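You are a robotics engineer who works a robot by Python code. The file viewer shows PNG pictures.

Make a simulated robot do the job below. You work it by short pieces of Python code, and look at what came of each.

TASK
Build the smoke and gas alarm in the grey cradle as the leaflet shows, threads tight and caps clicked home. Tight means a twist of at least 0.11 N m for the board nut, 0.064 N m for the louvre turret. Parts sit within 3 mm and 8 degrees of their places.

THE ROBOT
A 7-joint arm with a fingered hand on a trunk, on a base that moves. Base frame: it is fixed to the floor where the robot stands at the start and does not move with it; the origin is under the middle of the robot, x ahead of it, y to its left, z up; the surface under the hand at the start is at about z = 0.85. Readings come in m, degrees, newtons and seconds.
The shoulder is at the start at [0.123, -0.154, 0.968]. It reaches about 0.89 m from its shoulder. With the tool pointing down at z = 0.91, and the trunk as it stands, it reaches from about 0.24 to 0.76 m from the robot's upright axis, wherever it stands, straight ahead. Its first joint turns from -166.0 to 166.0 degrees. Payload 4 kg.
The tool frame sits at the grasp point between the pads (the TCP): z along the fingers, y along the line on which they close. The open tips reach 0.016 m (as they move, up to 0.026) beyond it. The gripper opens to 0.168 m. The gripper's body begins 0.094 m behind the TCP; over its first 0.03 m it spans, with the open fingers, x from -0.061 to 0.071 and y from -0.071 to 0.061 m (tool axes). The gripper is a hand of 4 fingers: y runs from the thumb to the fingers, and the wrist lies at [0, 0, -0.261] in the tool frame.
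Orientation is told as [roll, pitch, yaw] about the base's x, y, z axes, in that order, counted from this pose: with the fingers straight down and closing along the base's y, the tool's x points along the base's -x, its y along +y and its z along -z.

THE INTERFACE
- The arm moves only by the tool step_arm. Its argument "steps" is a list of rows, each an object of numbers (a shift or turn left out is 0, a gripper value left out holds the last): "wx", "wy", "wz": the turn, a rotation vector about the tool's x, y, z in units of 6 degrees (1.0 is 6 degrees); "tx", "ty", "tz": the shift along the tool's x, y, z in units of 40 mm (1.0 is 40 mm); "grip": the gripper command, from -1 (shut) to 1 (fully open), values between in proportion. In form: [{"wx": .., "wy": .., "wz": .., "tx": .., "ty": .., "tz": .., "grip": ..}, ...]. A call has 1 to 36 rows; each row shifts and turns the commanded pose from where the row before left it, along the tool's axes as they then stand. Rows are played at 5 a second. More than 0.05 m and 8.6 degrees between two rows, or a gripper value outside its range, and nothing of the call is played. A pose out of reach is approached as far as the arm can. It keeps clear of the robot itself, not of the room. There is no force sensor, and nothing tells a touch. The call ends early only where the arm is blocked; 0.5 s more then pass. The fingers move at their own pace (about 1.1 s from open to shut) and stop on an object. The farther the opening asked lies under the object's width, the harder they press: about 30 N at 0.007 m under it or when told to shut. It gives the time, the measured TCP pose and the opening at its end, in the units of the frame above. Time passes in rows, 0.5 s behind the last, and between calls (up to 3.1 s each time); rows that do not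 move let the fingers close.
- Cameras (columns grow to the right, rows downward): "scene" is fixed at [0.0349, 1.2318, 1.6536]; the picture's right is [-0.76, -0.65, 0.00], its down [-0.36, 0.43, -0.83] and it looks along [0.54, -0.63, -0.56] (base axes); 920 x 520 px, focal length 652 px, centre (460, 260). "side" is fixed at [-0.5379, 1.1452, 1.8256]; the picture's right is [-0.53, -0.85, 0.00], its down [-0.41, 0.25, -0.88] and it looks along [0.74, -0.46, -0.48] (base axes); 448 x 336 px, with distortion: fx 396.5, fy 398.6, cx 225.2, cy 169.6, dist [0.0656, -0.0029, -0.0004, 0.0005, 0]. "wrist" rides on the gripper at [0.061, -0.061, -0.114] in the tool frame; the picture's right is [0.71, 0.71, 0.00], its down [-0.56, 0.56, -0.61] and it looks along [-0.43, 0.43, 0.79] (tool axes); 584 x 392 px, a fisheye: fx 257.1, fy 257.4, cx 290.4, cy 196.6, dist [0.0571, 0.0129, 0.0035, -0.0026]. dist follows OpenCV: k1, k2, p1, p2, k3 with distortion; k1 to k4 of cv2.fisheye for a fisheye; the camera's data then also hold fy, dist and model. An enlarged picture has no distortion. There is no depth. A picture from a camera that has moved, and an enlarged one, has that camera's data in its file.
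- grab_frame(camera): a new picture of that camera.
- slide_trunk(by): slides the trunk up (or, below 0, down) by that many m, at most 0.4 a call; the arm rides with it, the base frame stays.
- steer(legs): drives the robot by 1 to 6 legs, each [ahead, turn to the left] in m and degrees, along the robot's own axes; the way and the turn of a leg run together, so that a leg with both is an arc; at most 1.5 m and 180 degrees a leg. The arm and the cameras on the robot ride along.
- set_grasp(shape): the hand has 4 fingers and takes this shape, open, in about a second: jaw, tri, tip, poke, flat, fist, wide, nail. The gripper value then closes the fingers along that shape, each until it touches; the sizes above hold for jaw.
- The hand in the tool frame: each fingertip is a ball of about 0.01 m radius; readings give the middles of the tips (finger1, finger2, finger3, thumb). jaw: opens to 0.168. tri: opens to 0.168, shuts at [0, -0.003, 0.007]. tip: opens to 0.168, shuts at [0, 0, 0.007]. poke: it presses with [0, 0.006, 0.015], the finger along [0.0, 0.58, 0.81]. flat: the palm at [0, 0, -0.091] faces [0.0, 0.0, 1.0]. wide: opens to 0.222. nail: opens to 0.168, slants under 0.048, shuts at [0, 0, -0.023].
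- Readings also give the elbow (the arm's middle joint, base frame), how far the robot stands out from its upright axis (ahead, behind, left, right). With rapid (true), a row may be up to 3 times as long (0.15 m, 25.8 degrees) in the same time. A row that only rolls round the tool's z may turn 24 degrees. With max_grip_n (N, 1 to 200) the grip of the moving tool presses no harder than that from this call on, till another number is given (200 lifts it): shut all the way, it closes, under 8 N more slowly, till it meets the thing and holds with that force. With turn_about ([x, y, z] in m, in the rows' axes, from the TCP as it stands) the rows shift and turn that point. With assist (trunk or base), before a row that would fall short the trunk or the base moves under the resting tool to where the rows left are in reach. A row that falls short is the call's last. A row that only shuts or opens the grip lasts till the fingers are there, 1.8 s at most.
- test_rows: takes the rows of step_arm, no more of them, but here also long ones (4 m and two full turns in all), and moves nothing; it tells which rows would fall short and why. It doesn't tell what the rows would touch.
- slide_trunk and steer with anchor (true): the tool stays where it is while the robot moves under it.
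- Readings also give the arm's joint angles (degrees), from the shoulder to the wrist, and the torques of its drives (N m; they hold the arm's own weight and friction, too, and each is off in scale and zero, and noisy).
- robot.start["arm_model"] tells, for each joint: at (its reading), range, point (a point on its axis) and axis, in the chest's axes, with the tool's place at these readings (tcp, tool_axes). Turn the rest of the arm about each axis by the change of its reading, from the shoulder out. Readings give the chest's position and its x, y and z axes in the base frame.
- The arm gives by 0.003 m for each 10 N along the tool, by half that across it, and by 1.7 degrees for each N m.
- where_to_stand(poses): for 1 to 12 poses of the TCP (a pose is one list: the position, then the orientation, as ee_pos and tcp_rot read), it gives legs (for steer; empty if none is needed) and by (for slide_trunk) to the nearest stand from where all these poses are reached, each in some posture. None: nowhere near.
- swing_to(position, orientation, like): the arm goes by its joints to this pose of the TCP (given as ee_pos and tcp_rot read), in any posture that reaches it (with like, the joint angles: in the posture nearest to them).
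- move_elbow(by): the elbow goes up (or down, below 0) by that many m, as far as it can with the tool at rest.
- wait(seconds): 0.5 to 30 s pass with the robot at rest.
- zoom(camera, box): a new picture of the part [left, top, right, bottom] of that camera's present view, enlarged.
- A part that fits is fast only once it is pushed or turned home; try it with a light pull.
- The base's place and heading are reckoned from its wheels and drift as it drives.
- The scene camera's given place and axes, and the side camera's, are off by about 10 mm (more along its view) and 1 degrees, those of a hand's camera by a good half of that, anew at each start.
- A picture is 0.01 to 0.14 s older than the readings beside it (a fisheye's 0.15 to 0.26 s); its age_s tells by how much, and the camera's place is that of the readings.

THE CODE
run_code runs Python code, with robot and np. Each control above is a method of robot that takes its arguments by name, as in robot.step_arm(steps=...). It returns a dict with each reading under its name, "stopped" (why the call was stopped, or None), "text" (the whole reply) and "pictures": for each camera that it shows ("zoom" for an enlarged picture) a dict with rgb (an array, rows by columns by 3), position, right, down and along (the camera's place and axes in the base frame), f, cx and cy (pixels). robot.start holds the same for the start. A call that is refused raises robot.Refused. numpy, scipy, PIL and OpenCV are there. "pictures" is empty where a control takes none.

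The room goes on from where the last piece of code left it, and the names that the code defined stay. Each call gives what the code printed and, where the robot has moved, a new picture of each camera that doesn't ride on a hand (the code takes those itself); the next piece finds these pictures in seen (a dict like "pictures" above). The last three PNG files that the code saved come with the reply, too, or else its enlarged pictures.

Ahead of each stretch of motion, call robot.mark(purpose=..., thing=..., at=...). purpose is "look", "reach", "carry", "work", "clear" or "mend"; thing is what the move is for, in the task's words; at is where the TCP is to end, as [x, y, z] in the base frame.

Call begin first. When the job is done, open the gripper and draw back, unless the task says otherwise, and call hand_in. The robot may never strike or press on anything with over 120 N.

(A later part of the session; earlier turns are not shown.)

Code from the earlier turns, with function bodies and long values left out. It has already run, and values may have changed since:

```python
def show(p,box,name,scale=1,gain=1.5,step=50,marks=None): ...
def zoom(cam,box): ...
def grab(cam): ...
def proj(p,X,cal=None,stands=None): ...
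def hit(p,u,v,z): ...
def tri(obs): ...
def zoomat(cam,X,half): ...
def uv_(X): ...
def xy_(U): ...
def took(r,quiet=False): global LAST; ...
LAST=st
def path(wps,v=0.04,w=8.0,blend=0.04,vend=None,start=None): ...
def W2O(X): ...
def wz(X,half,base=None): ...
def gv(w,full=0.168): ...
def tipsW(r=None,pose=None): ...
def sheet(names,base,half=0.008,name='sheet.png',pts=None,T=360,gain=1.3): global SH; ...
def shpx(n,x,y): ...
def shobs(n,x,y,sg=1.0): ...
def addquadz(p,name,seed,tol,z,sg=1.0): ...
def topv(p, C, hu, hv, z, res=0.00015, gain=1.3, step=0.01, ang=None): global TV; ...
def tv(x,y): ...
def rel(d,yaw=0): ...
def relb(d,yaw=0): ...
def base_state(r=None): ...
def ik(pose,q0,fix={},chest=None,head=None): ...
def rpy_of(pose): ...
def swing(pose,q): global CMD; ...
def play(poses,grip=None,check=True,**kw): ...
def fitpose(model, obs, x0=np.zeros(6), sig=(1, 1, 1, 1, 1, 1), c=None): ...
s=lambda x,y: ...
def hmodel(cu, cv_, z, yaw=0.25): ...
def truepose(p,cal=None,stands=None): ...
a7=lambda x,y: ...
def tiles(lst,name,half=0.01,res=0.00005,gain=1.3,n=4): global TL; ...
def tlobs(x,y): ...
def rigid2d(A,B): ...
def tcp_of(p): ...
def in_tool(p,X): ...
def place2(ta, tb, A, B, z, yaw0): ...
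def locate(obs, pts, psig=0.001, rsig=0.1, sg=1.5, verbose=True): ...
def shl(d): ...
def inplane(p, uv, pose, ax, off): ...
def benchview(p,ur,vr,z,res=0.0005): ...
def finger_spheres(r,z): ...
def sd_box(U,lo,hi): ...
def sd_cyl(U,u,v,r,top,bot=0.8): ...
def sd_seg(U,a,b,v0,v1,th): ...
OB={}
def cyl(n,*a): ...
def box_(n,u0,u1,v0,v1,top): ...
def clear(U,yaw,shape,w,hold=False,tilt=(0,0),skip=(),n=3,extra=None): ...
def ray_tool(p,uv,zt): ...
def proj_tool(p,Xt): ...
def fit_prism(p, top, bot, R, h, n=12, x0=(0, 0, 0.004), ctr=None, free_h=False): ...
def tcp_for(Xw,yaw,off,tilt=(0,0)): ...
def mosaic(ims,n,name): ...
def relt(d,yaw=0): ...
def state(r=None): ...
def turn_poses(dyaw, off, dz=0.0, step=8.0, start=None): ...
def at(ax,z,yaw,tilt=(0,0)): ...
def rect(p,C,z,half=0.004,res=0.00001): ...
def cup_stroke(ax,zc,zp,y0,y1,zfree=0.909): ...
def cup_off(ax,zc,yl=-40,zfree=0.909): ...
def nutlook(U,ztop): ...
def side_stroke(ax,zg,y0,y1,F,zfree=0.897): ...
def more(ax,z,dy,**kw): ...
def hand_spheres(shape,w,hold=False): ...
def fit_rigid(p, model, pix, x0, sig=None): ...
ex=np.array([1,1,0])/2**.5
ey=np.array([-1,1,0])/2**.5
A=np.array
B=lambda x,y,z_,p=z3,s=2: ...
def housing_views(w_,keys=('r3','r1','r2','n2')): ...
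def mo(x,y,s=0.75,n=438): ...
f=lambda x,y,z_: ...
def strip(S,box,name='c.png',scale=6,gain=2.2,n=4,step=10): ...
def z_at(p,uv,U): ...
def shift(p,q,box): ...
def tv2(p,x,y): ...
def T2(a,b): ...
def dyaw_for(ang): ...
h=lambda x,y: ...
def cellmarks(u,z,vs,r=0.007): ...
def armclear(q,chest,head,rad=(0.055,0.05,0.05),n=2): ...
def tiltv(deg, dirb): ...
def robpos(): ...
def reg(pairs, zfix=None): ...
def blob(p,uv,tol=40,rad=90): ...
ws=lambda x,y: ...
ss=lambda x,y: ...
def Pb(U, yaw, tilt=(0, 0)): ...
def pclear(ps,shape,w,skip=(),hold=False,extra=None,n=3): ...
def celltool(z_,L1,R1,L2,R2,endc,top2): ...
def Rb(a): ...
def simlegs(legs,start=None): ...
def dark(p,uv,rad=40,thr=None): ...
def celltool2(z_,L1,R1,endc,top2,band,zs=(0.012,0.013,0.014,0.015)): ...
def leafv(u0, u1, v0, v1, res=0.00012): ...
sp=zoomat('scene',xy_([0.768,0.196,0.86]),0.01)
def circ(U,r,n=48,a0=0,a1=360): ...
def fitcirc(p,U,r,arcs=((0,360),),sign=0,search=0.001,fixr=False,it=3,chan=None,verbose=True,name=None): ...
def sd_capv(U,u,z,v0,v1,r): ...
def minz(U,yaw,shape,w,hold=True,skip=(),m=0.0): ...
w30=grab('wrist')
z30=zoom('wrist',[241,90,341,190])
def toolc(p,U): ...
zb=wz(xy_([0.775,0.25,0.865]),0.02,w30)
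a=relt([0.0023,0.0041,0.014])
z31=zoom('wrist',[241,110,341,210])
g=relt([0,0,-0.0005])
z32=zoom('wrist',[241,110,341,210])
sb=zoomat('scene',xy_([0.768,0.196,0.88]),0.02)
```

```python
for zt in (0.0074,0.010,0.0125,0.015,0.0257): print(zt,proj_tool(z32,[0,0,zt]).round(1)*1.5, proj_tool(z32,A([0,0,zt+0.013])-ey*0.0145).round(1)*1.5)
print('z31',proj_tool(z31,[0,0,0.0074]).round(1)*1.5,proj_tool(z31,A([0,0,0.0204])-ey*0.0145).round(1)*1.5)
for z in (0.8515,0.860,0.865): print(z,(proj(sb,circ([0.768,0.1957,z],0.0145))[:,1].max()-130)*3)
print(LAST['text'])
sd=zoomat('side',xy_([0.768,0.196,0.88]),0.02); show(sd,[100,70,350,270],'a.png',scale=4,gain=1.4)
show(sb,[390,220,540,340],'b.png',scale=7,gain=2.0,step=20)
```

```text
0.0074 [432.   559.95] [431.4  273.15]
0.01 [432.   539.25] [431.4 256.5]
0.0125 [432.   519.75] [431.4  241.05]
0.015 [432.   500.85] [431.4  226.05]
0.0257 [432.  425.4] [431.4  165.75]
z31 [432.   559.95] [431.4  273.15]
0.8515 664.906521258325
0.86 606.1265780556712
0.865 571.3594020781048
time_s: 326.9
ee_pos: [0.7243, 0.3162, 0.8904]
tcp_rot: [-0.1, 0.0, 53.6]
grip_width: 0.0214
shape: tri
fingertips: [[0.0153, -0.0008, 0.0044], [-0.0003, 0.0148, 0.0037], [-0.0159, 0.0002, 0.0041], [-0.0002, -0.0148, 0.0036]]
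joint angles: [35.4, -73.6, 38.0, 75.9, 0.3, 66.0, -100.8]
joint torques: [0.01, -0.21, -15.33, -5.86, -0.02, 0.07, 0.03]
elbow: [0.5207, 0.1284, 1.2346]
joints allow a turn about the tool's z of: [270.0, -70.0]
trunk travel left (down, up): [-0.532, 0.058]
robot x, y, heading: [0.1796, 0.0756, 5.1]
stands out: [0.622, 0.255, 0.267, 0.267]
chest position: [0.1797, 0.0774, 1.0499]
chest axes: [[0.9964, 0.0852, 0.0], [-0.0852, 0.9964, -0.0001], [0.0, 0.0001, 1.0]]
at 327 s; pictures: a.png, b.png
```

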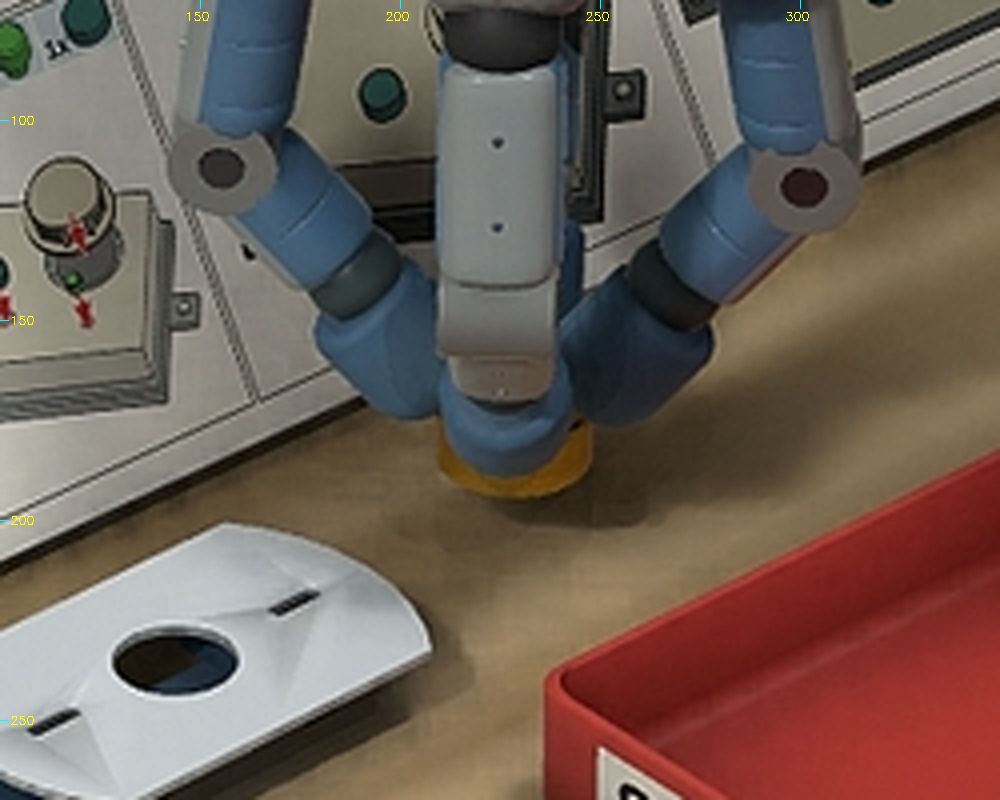

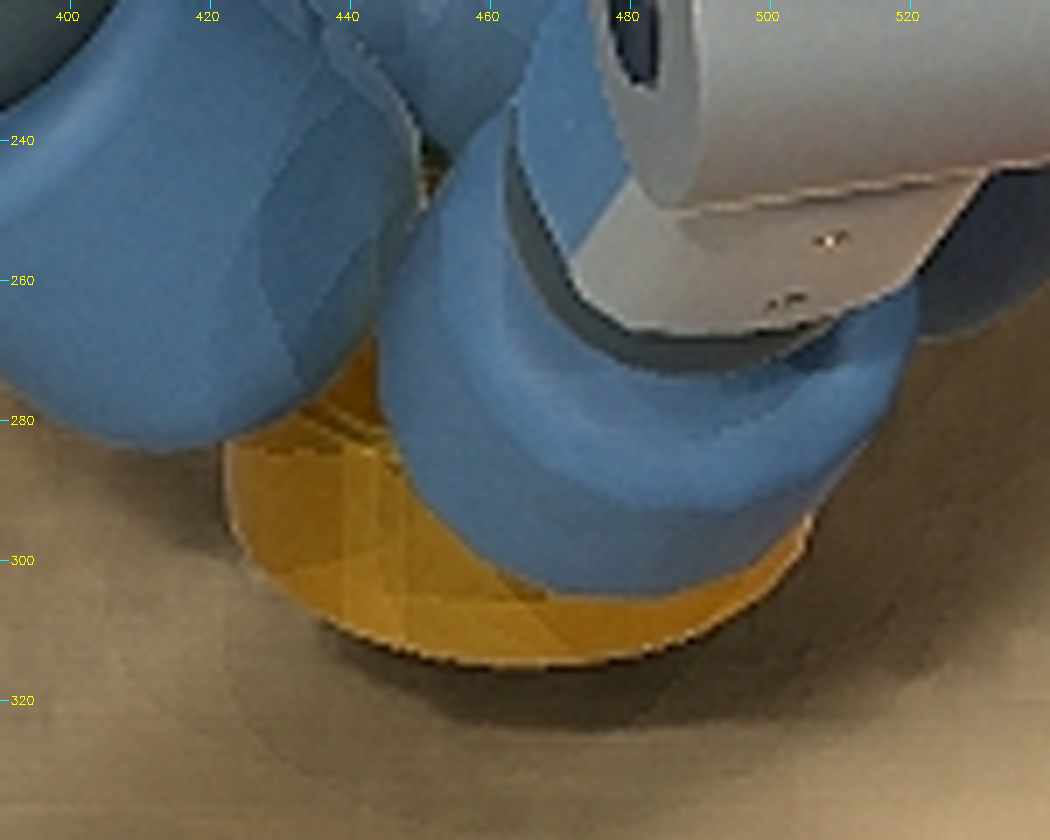

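```python
r=took(robot.wait(seconds=2.0)); state()
z33=zoom('wrist',[241,110,341,210]); print(shift(z32,z33,[255,310,325,385]),shift(z32,z33,[240,150,340,200]))
```

```text
t 328.9 stopped None ee [0.7242, 0.3161, 0.8903] [-0.1, 0.0, 53.6] w 0.0214 
 q [35.4, -73.6, 38.0, 75.9, 0.3, 66.0, -100.8] tau [0.12, -0.11, -15.31, -5.99, -0.01, -0.01, 0.01] chest [0.1798, 0.0774, 1.0499]
tips [[15.3, -0.8, 4.4], [-0.3, 14.8, 3.7], [-15.9, 0.2, 4.1], [-0.2, -14.8, 3.6]]
(array([-0.02,  0.01]), 1.0) (array([ 0.08, -0.02]), 0.999)
at 329 s; pictures: scene, side, 984_zoom.png
```

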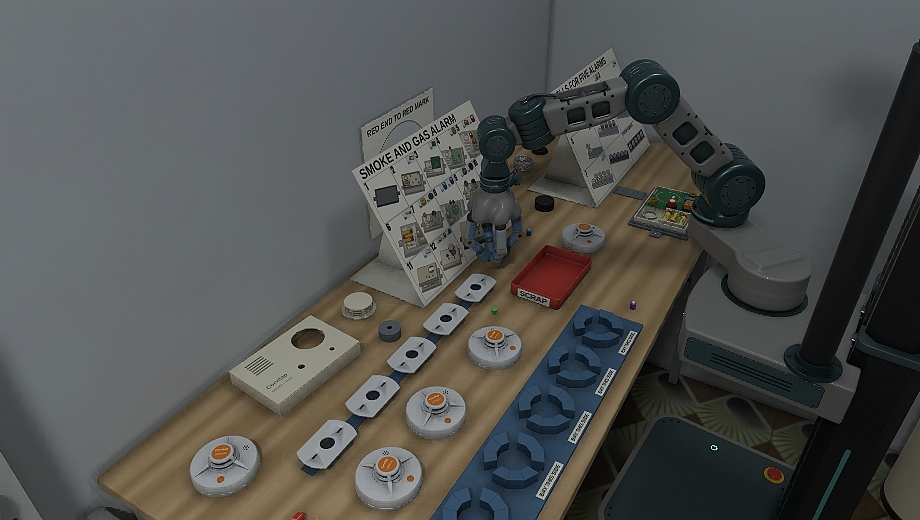

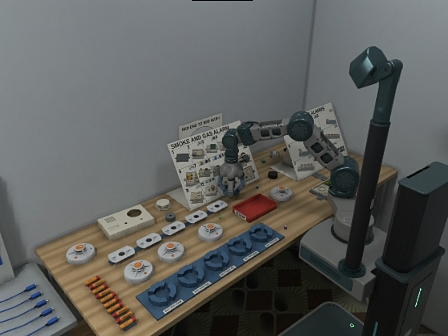

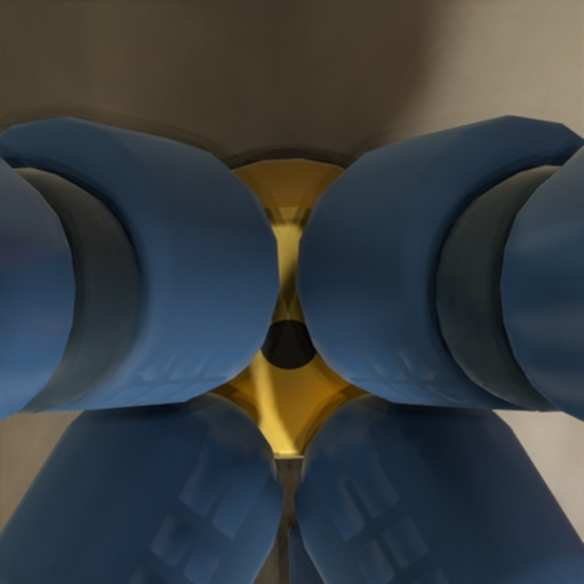

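```python
OB.pop('piezo',None)
LD=A([[0.008*np.cos(t),0.008*np.sin(t),0.0195,0.0067] for t in np.arange(8)*np.pi/4])
wp=[Pb([0.755,0.18,0.935],54.8),Pb([0.62,-0.02,0.945],54.8),Pb([0.541,-0.168,0.935],54.8),Pb([0.541,-0.1695,0.904],54.8)]
ps=path(wp,v=0.026,w=8,blend=0.03); print(len(ps),pclear(ps[1:],'jaw',0.012,n=4,extra=LD))
r=play(ps); state()
w34=grab('wrist'); z34=zoom('wrist',[221,80,361,220]); show(z34,[0,0,584,584],'a.png',scale=2,marks=proj(z34,circ([0.54,-0.17,0.869],0.0155,36)))
sb=zoomat('scene',xy_([0.54,-0.17,0.875]),0.02); show(sb,[330,150,600,350],'b.png',scale=4,gain=1.3,marks=proj(sb,circ([0.54,-0.17,0.869],0.0155,24)))
```

```text
21 [(8.8, 'pring', 'load', 19), (11.6, 'wallF', 'load', 19), (12.3, 'floor', 'load', 19), (12.8, 'cradle', 'load', 19)]
t 333.6 stopped None ee [0.5593, -0.0797, 0.904] [-0.1, 0.0, 53.6] w 0.0214 
 q [86.7, -82.2, 2.1, 124.6, 0.1, 53.1, -143.3] tau [-0.16, -0.39, -7.94, -5.24, 0.1, -0.15, 0.03] chest [0.1794, 0.0788, 1.0478]
 meas-cmd mm [-0.3 -0.5  0. ] deg [-0.23 -0.06 -0.08]
tips [[15.3, -0.8, 4.4], [-0.3, 14.8, 3.7], [-15.9, 0.2, 4.1], [-0.3, -15.0, 4.6]]
at 334 s; pictures: scene, side, a.png, b.png
```

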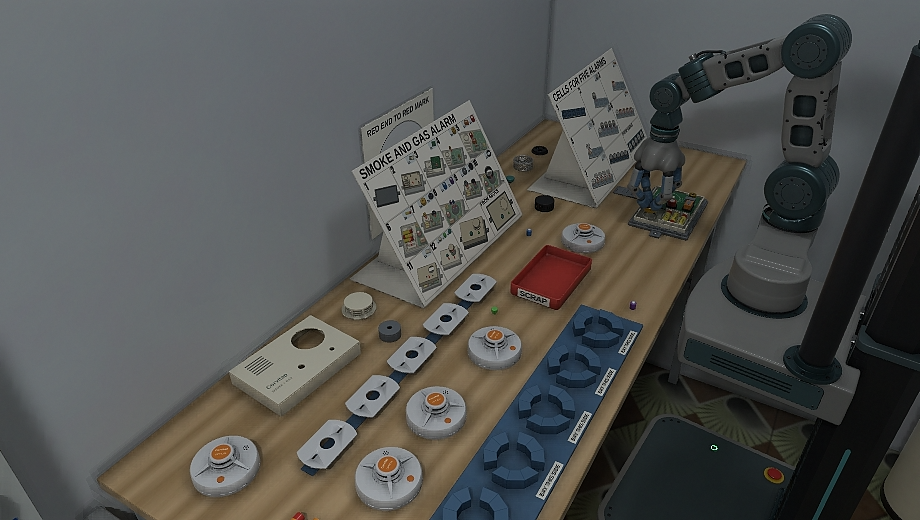

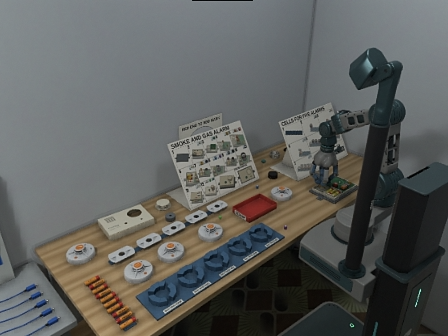

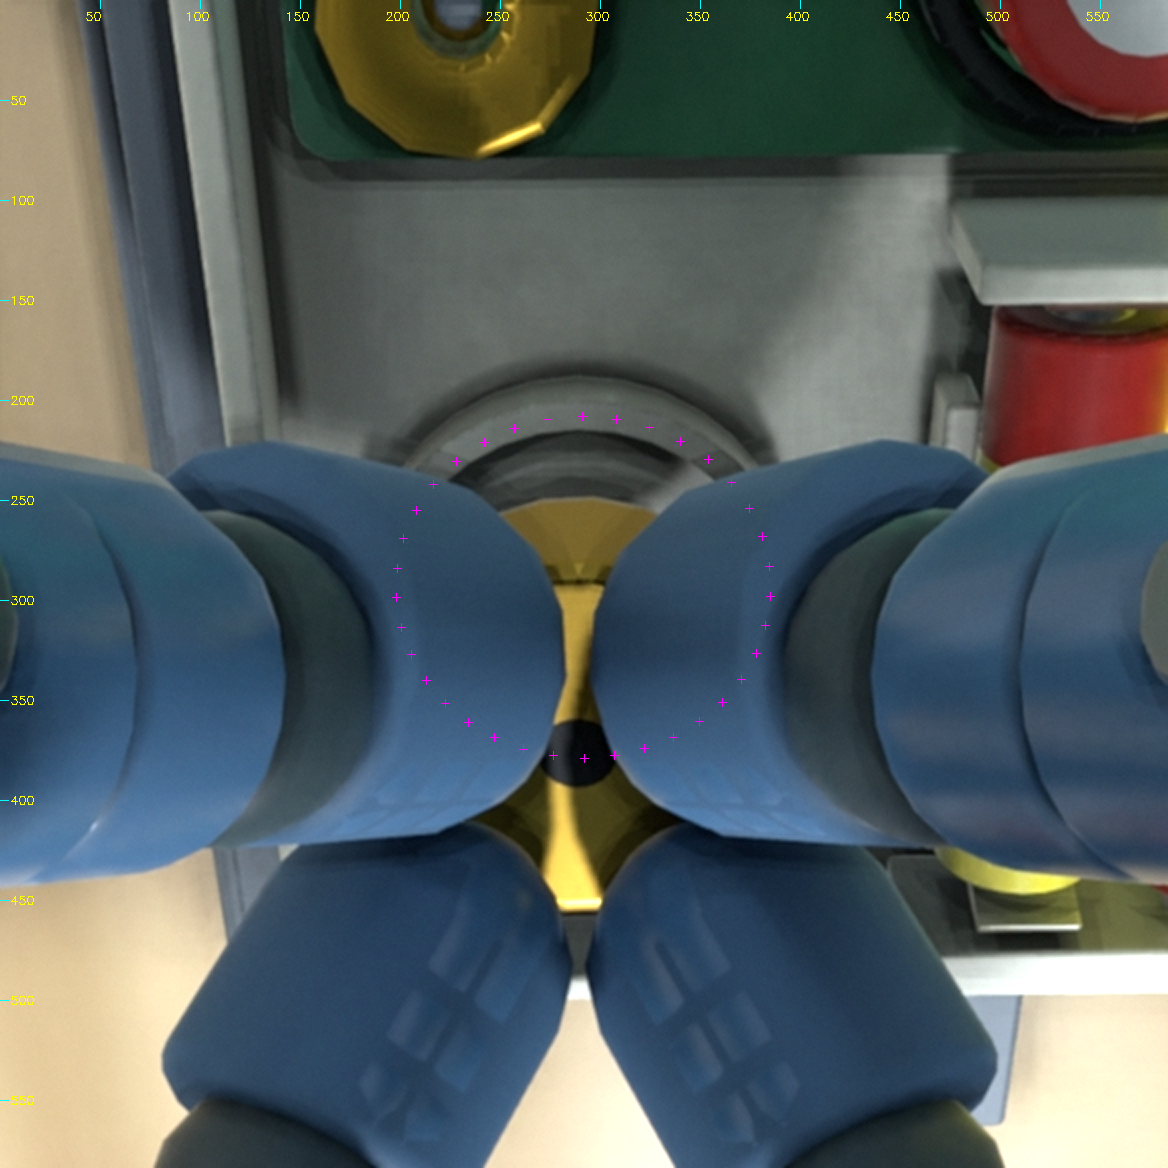

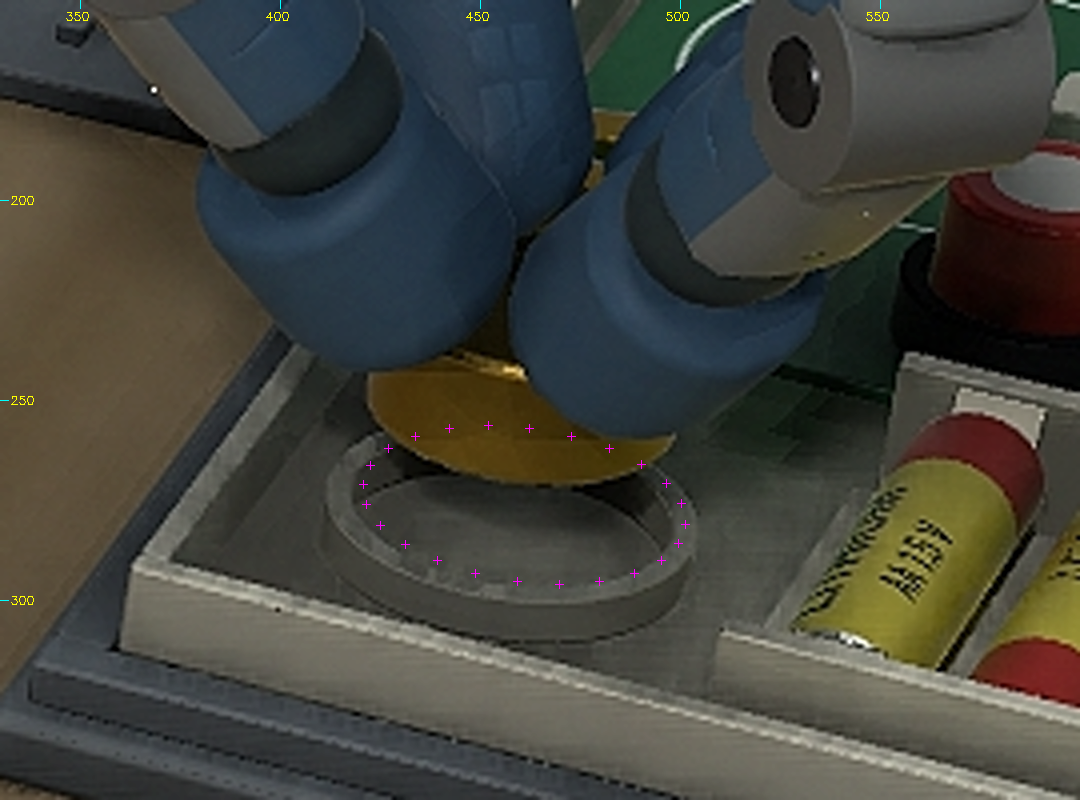

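```python
Ur,_=fitcirc(z34,[0.54,-0.1685,0.869],0.0155,arcs=((235,305),),sign=1,search=0.0015,fixr=True,name='a.png')
c=ray_tool(z34,h(578,752),0.0129); t,R=tcp_of(z34); Up=uv_(t+R@c); print('spot tool',c*1000,'piezo',Up.round(4),'bottom',(Up[2]-0.013).round(4))
print('bottom near edge',ray_tool(z34,h(578,498),0.0255)@ey*1000)
print('d',(Ur-Up)*1000)
```

```text
c [ 0.54026 -0.16886  0.869  ] D mm 31.0 med res 0.029 inl 0.96
spot tool [ 0.12382413 -0.19511683 12.9       ] piezo [ 0.5404 -0.1682  0.8908] bottom 0.8778
bottom near edge -14.781267383359012
d [ -0.09929689  -0.69250334 -21.79630906]
at 334 s; pictures: a.png
```

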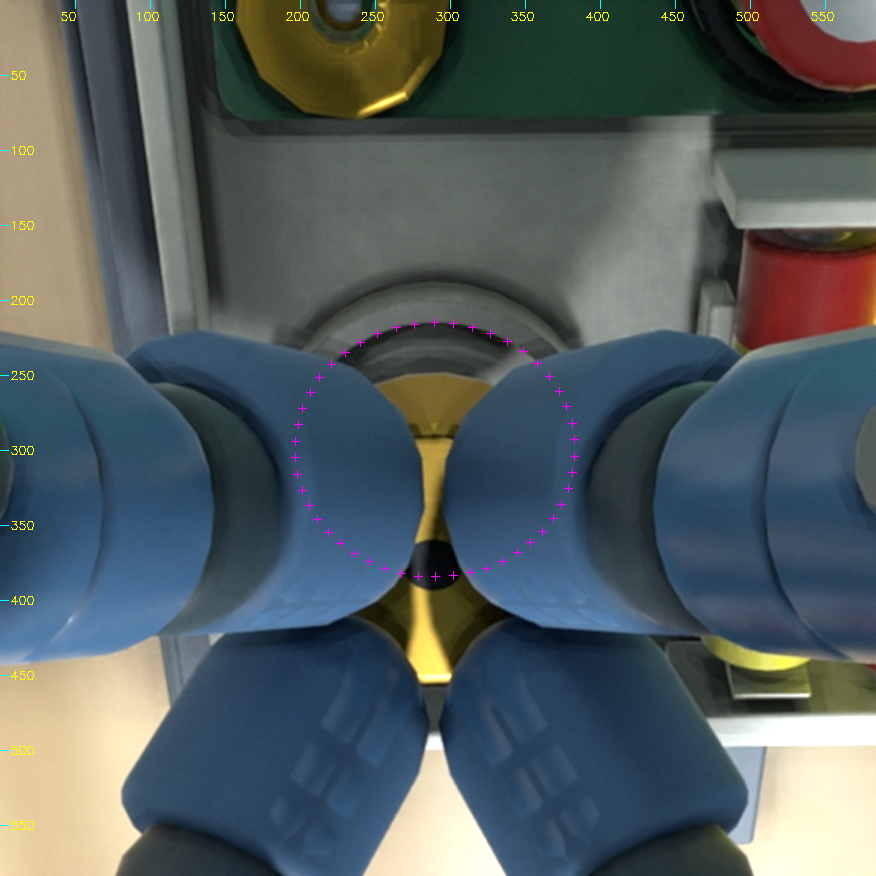

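```python
a=relb([0,-0.0006,-0.004]); b=relb([0,-0.0006,-0.011])
r=play(path([a,b],v=0.003,blend=0.002)); state()
z35=zoom('wrist',[221,80,361,220]); show(z35,[100,100,480,480],'a.png',scale=3)
sb=zoomat('scene',xy_([0.54,-0.17,0.875]),0.02); show(sb,[330,150,600,350],'b.png',scale=4,gain=1.3)
```

```text
t 335.0 stopped None ee [0.5595, -0.081, 0.8927] [-0.1, 0.0, 53.6] w 0.0214 
 q [86.7, -82.1, 3.4, 125.9, 0.2, 50.6, -143.4] tau [0.37, -0.15, -7.82, -5.23, 0.0, -0.14, -0.04] chest [0.1793, 0.0787, 1.0479]
 meas-cmd mm [-0.2 -1.2 -0.3] deg [-0.23 -0.06 -0.08]
tips [[15.3, -0.8, 4.4], [-0.3, 14.8, 3.7], [-15.9, 0.2, 4.1], [-0.3, -15.0, 4.6]]
at 335 s; pictures: scene, side, a.png, b.png
```

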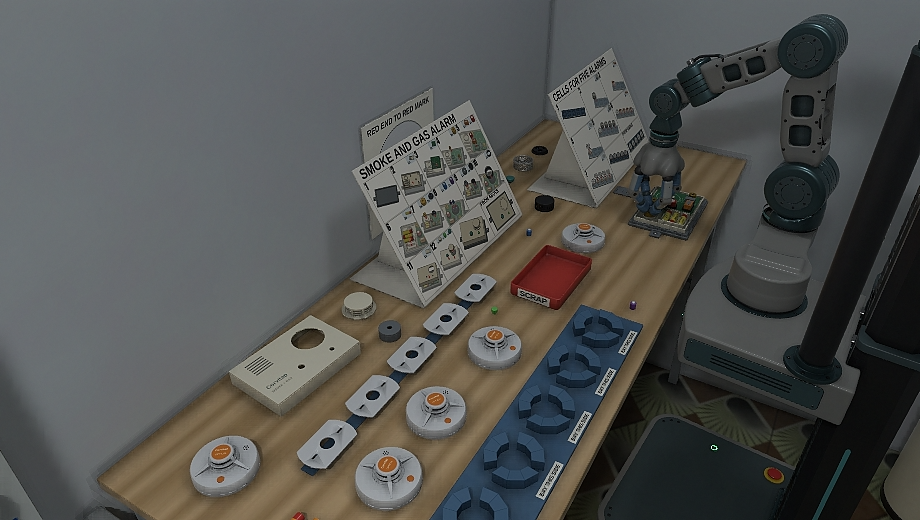

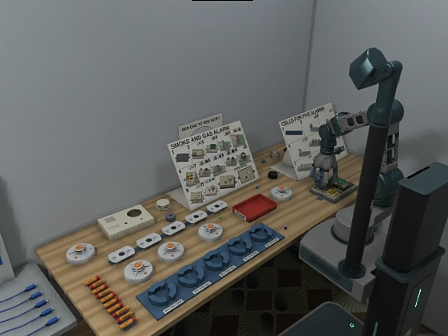

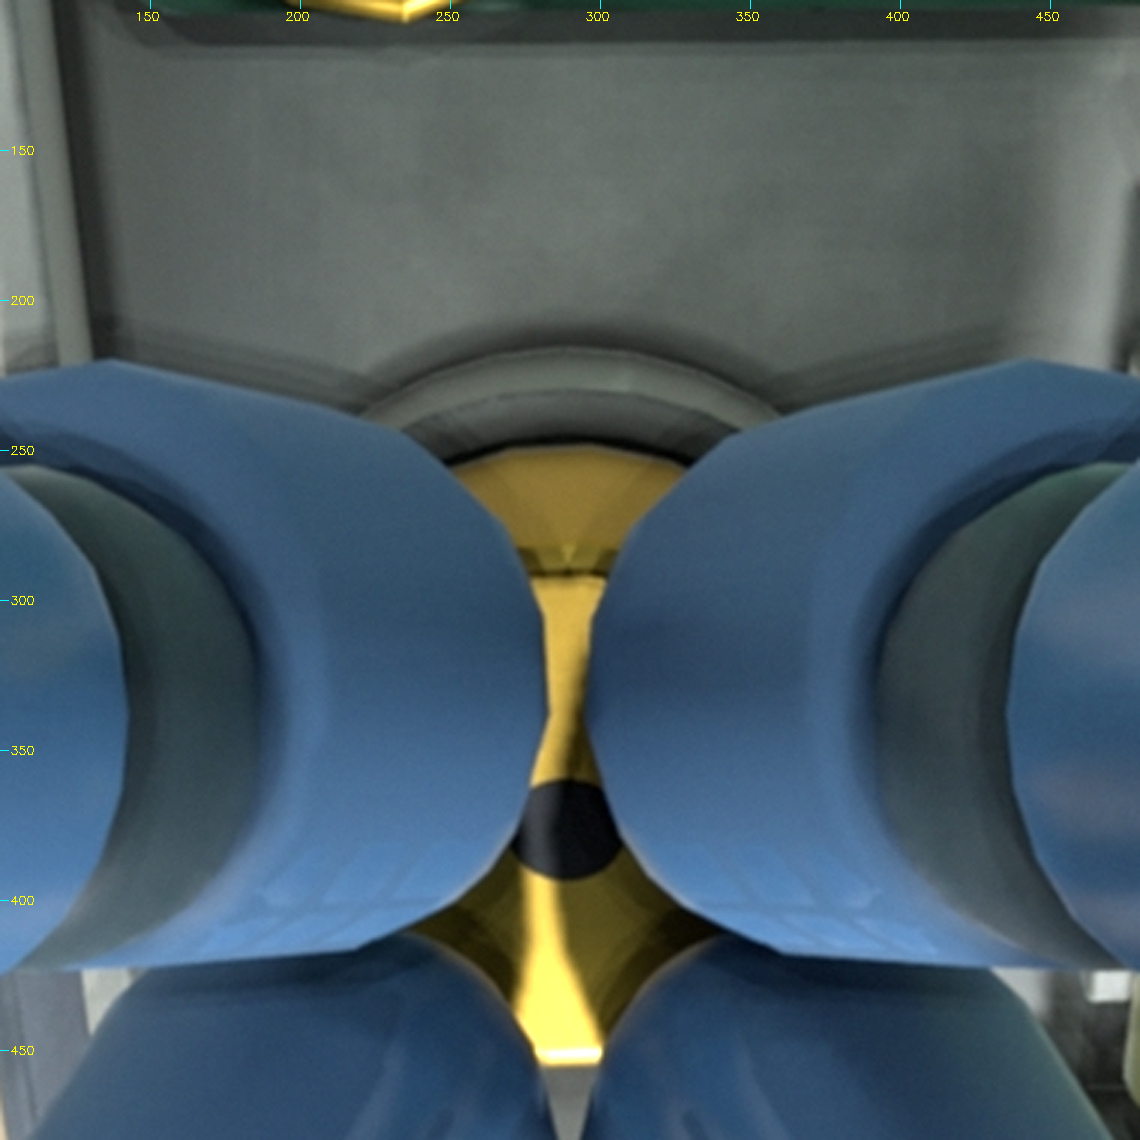

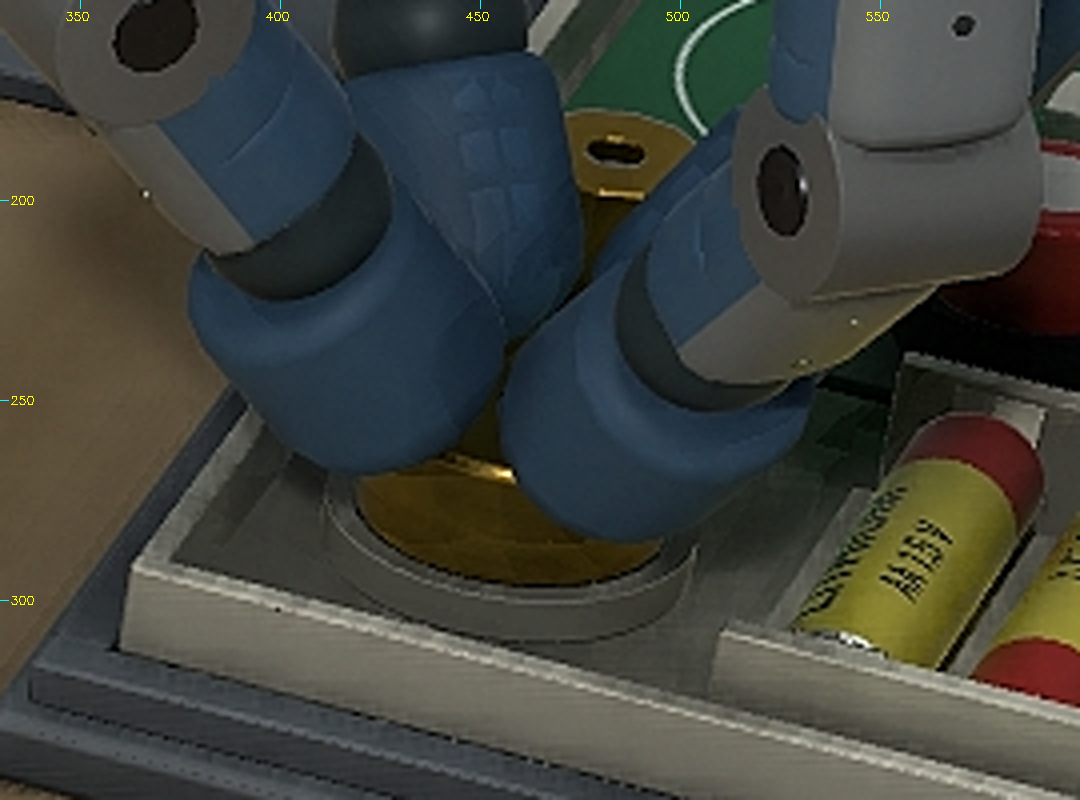

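```python
def sdisp(a,b,box): 
    s,cc=shift(a,b,box); return s,cc
b=relb([0,0.0003,-0.003]); robot.mark(purpose='work',thing='brass piezo disc',at=[float(x) for x in relb([0,0,-0.002])[:3]])
r=play(path([b],v=0.002)); z36=zoom('wrist',[221,80,361,220]); s36=zoomat('scene',xy_([0.54,-0.17,0.875]),0.02)
r=play(path([relb([0,0,-0.0035])],v=0.002)); z37=zoom('wrist',[221,80,361,220]); s37=zoomat('scene',xy_([0.54,-0.17,0.875]),0.02); state()
print('piezo rim in scene',sdisp(sb,s36,[440,262,456,276]),sdisp(s36,s37,[440,264,456,280]))
print('ring in wrist',sdisp(z35,z36,[250,205,330,240]),sdisp(z36,z37,[250,210,330,245]),'spot',sdisp(z35,z37,[270,355,310,400]))
mosaic([show(s,[400,230,520,320],None,scale=5,gain=1.6,step=20) for s in (sb,s36,s37)],3,'b.png')
```

```text
t 335.9 stopped None ee [0.56, -0.0789, 0.89] [-0.1, 0.0, 53.6] w 0.0214 
 q [86.7, -82.1, 3.7, 126.0, 0.2, 50.1, -143.4] tau [0.22, -0.09, -7.89, -4.92, -0.01, -0.11, -0.01] chest [0.1794, 0.0787, 1.0479]
 meas-cmd mm [0.4 0.6 0. ] deg [-0.23 -0.06 -0.08]
t 336.8 stopped None ee [0.559, -0.08, 0.8873] [-0.2, 0.0, 53.6] w 0.0214 
 q [86.7, -82.1, 3.9, 126.2, 0.2, 49.6, -143.4] tau [0.07, -0.24, -6.54, -3.89, 0.06, -0.13, 0.0] chest [0.179, 0.0788, 1.048]
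 meas-cmd mm [-0.6 -0.5  0.8] deg [-0.23 -0.12 -0.16]
tips [[15.3, -0.8, 4.4], [-0.3, 14.8, 3.7], [-15.9, 0.2, 4.1], [0.2, -15.6, 4.0]]
Traceback (most recent call last):
  File "code226", line 6, in <module>
    print('piezo rim in scene',sdisp(sb,s36,[440,262,456,276]),sdisp(s36,s37,[440,264,456,280]))
                               ~~~~~^^^^^^^^^^^^^^^^^^^^^^^^^^
  File "code226", line 2, in sdisp
    s,cc=shift(a,b,box); return s,cc
         ~~~~~^^^^^^^^^
  File "code156", line 4, in shift
    cc,Wm=cv2.findTransformECC(a,b,Wm,cv2.MOTION_TRANSLATION,(3,100,1e-6),None,1); return (Wm[:,2]-[x0,y0]).round(2),round(cc,3)
          ~~~~~~~~~~~~~~~~~~~~^^^^^^^^^^^^^^^^^^^^^^^^^^^^^^^^^^^^^^^^^^^^^^^^^^^
cv2.error: OpenCV(4.12.0) /io/opencv/modules/video/src/ecc.cpp:589: error: (-7:Iterations do not converge) The algorithm stopped before its convergence. The correlation is going to be minimized. Images may be uncorrelated or non-overlapped in function 'findTransformECC'
at 337 s; pictures: scene, side, 1000_zoom.png, 1003_zoom.png, 1004_zoom.png
```

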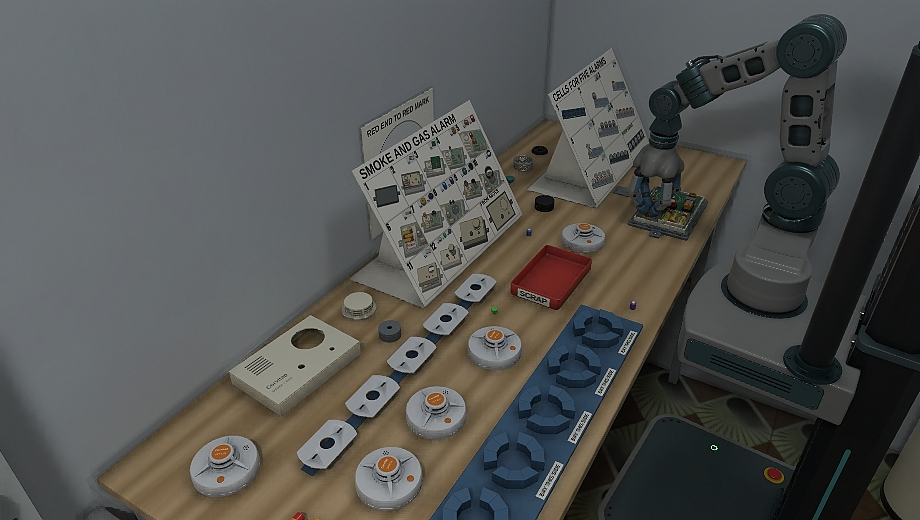

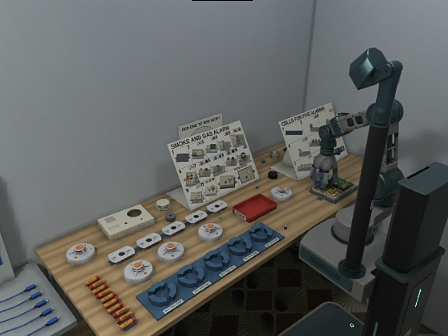

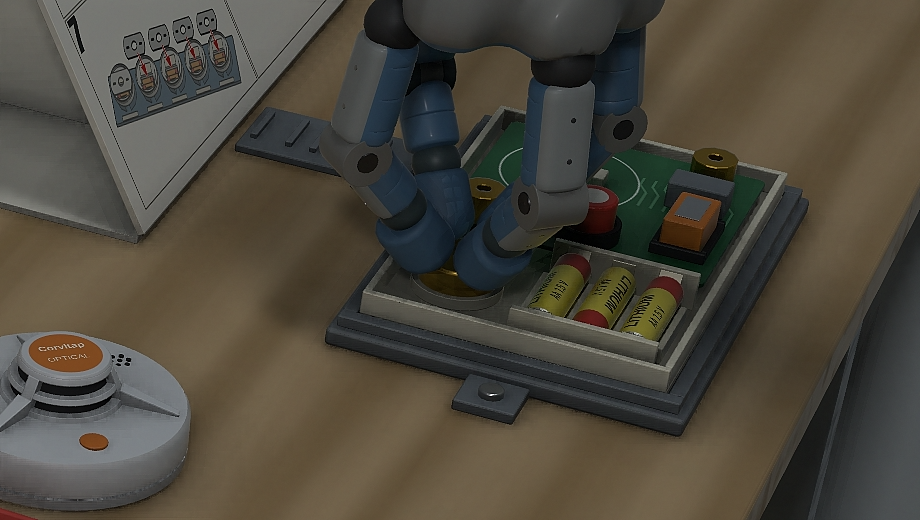

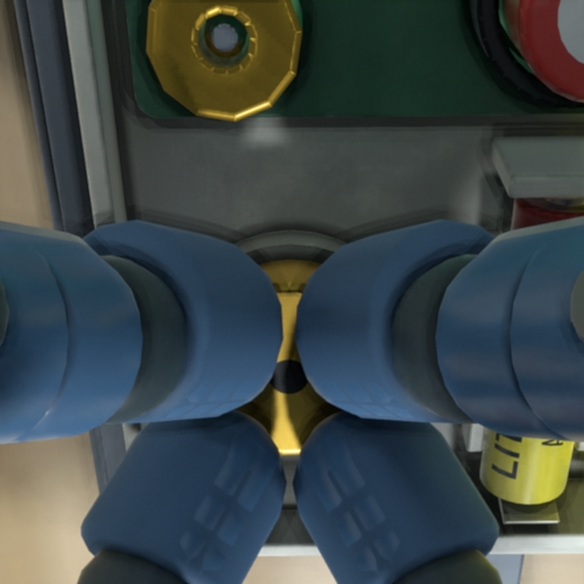

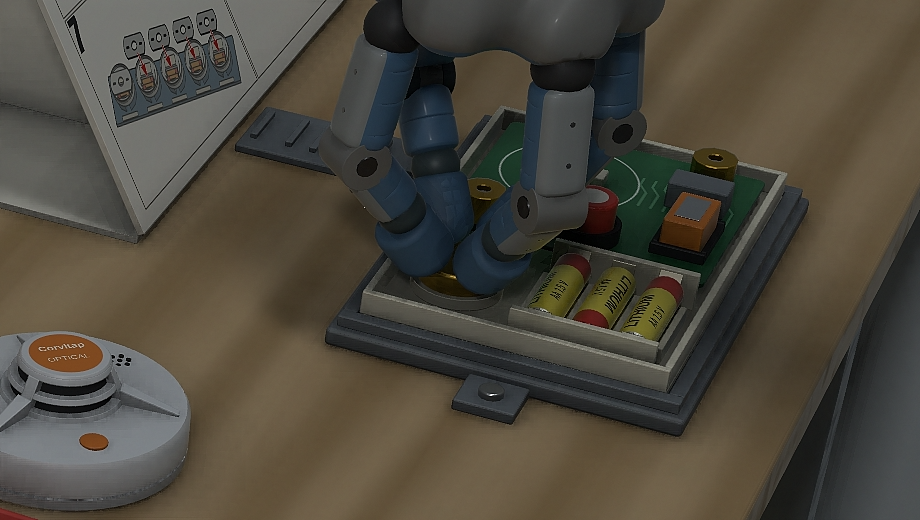

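```python
r=play(path([relb([0,0,-0.0035])],v=0.002)); z38=zoom('wrist',[221,80,361,220]); s38=zoomat('scene',xy_([0.54,-0.17,0.875]),0.02); state()
mosaic([show(s,[400,230,520,320],None,scale=5,gain=1.6,step=20) for s in (s36,s37,s38)],3,'b.png')
mosaic([show(s,[230,200,350,470],None,scale=4,gain=1.3,step=20) for s in (z35,z36,z37,z38)],4,'a.png')
```

```text
t 337.7 stopped None ee [0.5591, -0.0799, 0.8871] [-0.4, -0.1, 53.5] w 0.0218 
 q [86.6, -82.0, 4.0, 126.3, 0.2, 49.5, -143.4] tau [-0.27, -0.17, -4.08, -2.04, -0.03, -0.29, 0.0] chest [0.1786, 0.0786, 1.0479]
 meas-cmd mm [-0.5 -0.4  4.1] deg [-0.33 -0.16 -0.38]
tips [[15.3, -0.8, 4.4], [-0.3, 14.8, 3.7], [-15.9, 0.2, 4.1], [0.2, -15.6, 4.0]]
at 338 s; pictures: scene, side, b.png, a.png
```

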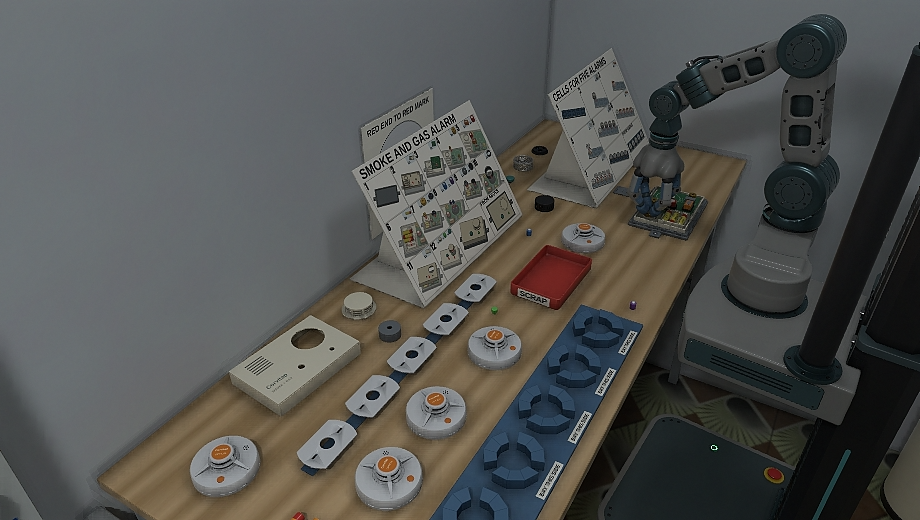

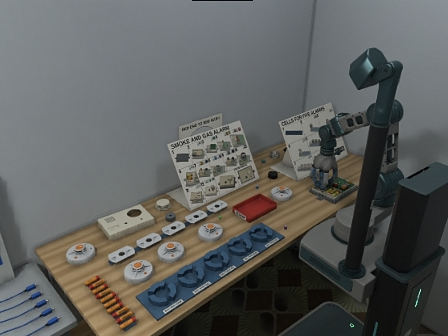

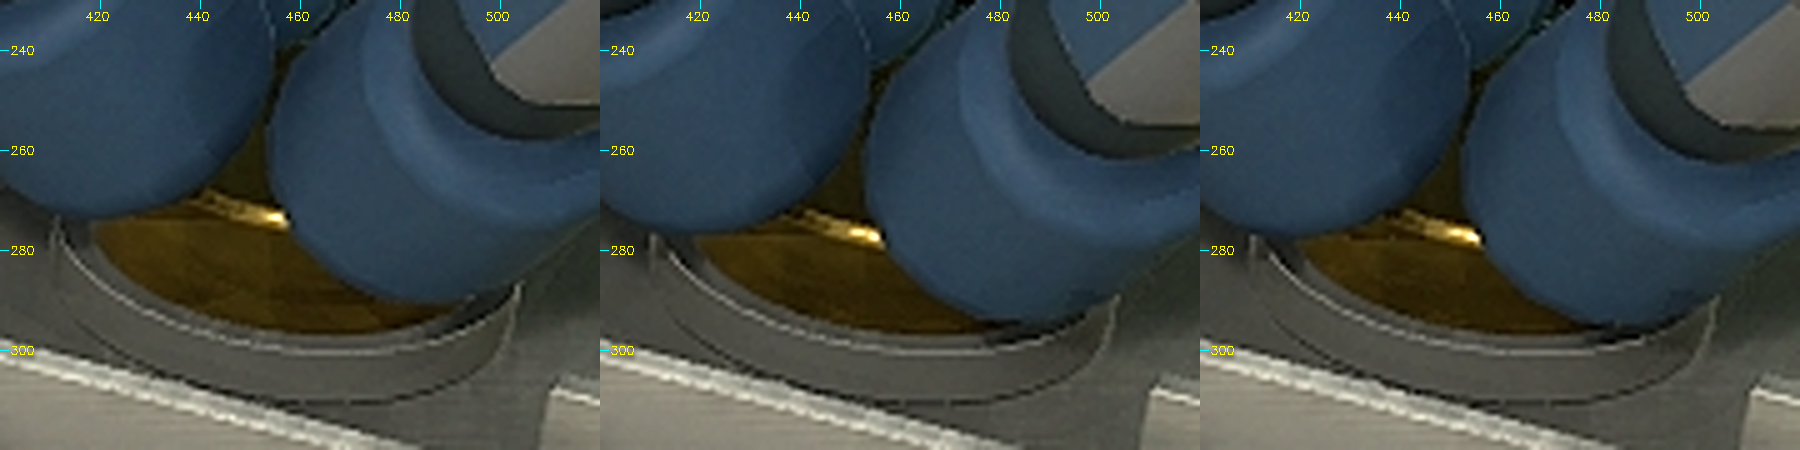

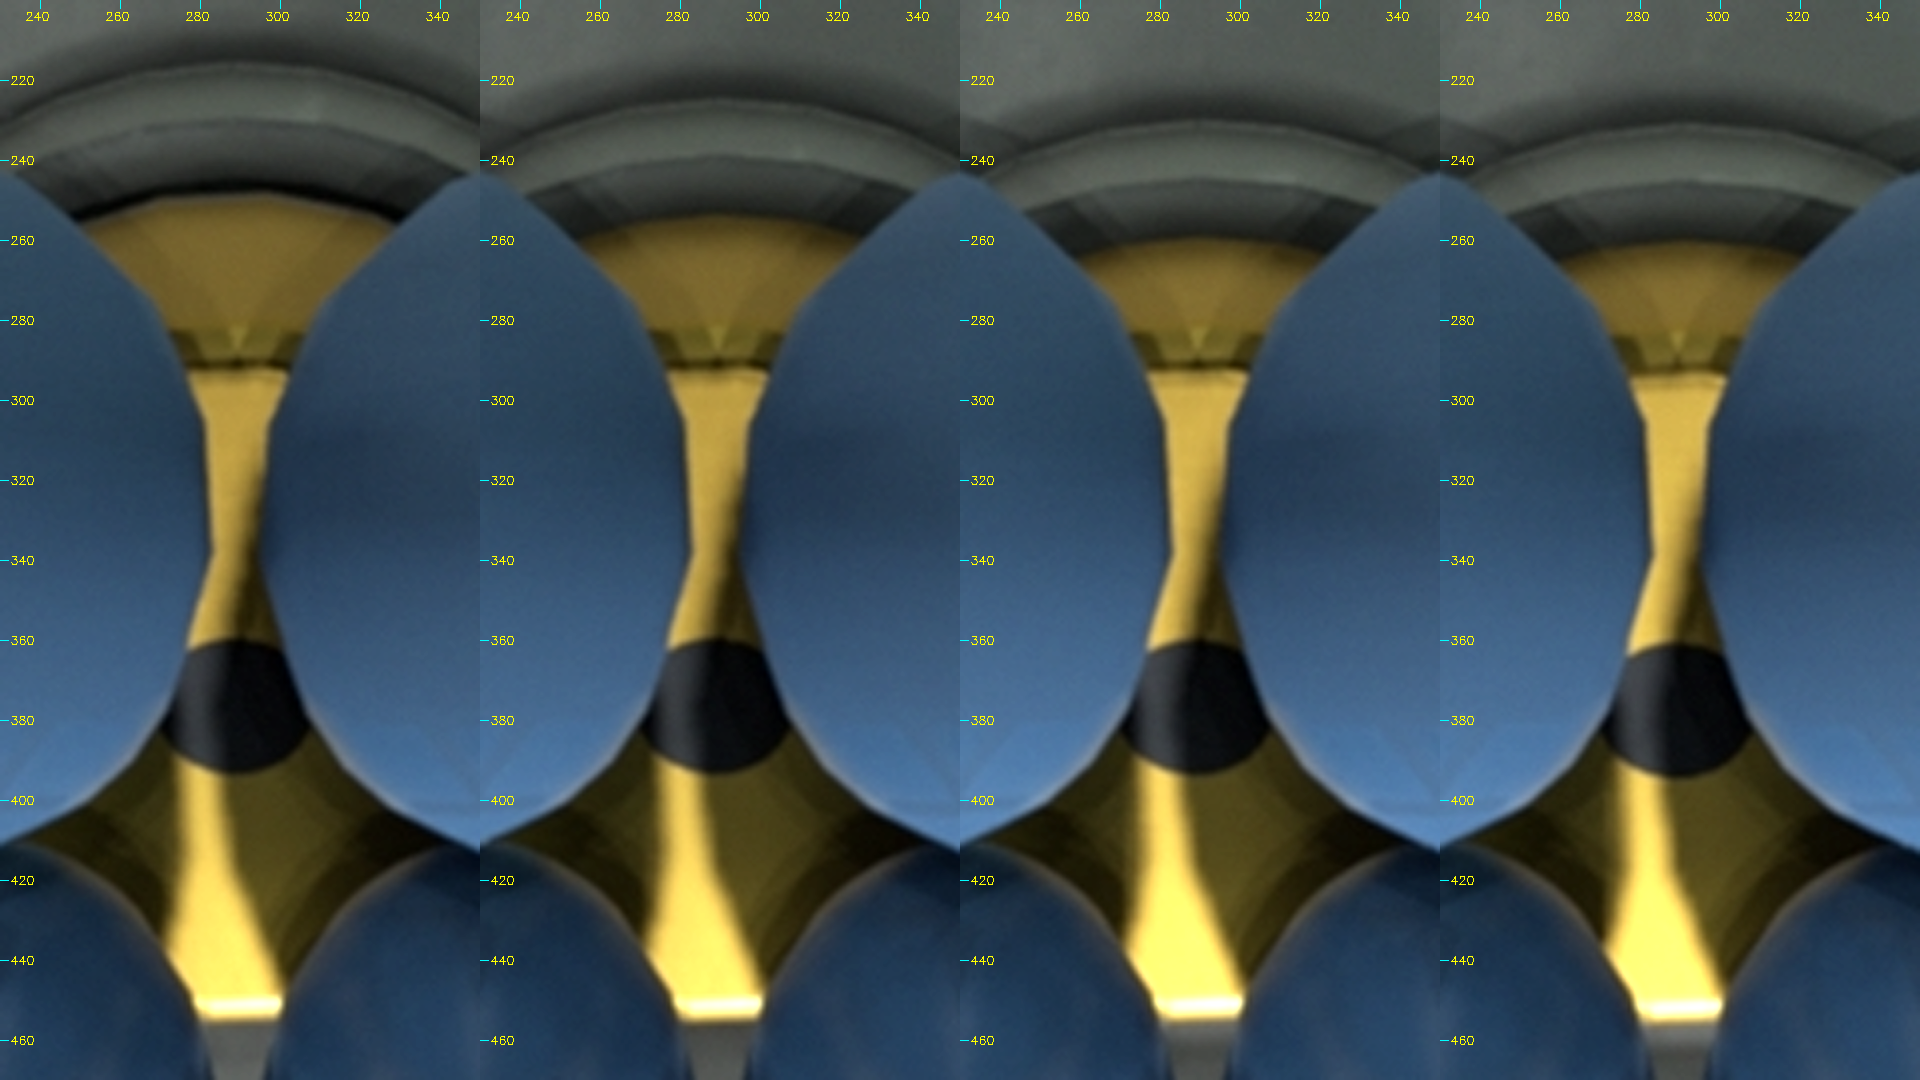

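```python
r=play(path([relb([0,0,0.0056])],v=0.002)); z39=zoom('wrist',[221,80,361,220]); s39=zoomat('scene',xy_([0.54,-0.17,0.875]),0.02); state()
mosaic([show(s,[400,230,520,320],None,scale=5,gain=1.6,step=20) for s in (s37,s38,s39)],3,'b.png')
mosaic([show(s,[230,200,350,470],None,scale=4,gain=1.3,step=20) for s in (z37,z38,z39)],3,'a.png')
```

```text
t 338.8 stopped None ee [0.559, -0.08, 0.8874] [-0.1, 0.0, 53.5] w 0.0218 
 q [86.6, -82.0, 3.8, 126.3, 0.2, 49.8, -143.4] tau [-0.05, 0.19, -7.9, -5.34, -0.1, 0.07, -0.02] chest [0.1789, 0.0786, 1.0467]
 meas-cmd mm [-0.6 -0.5 -1.2] deg [-0.33 -0.06 -0.08]
tips [[15.3, -0.8, 4.4], [-0.3, 14.8, 3.7], [-15.9, 0.2, 4.1], [0.2, -15.6, 4.0]]
at 339 s; pictures: scene, side, b.png, a.png
```

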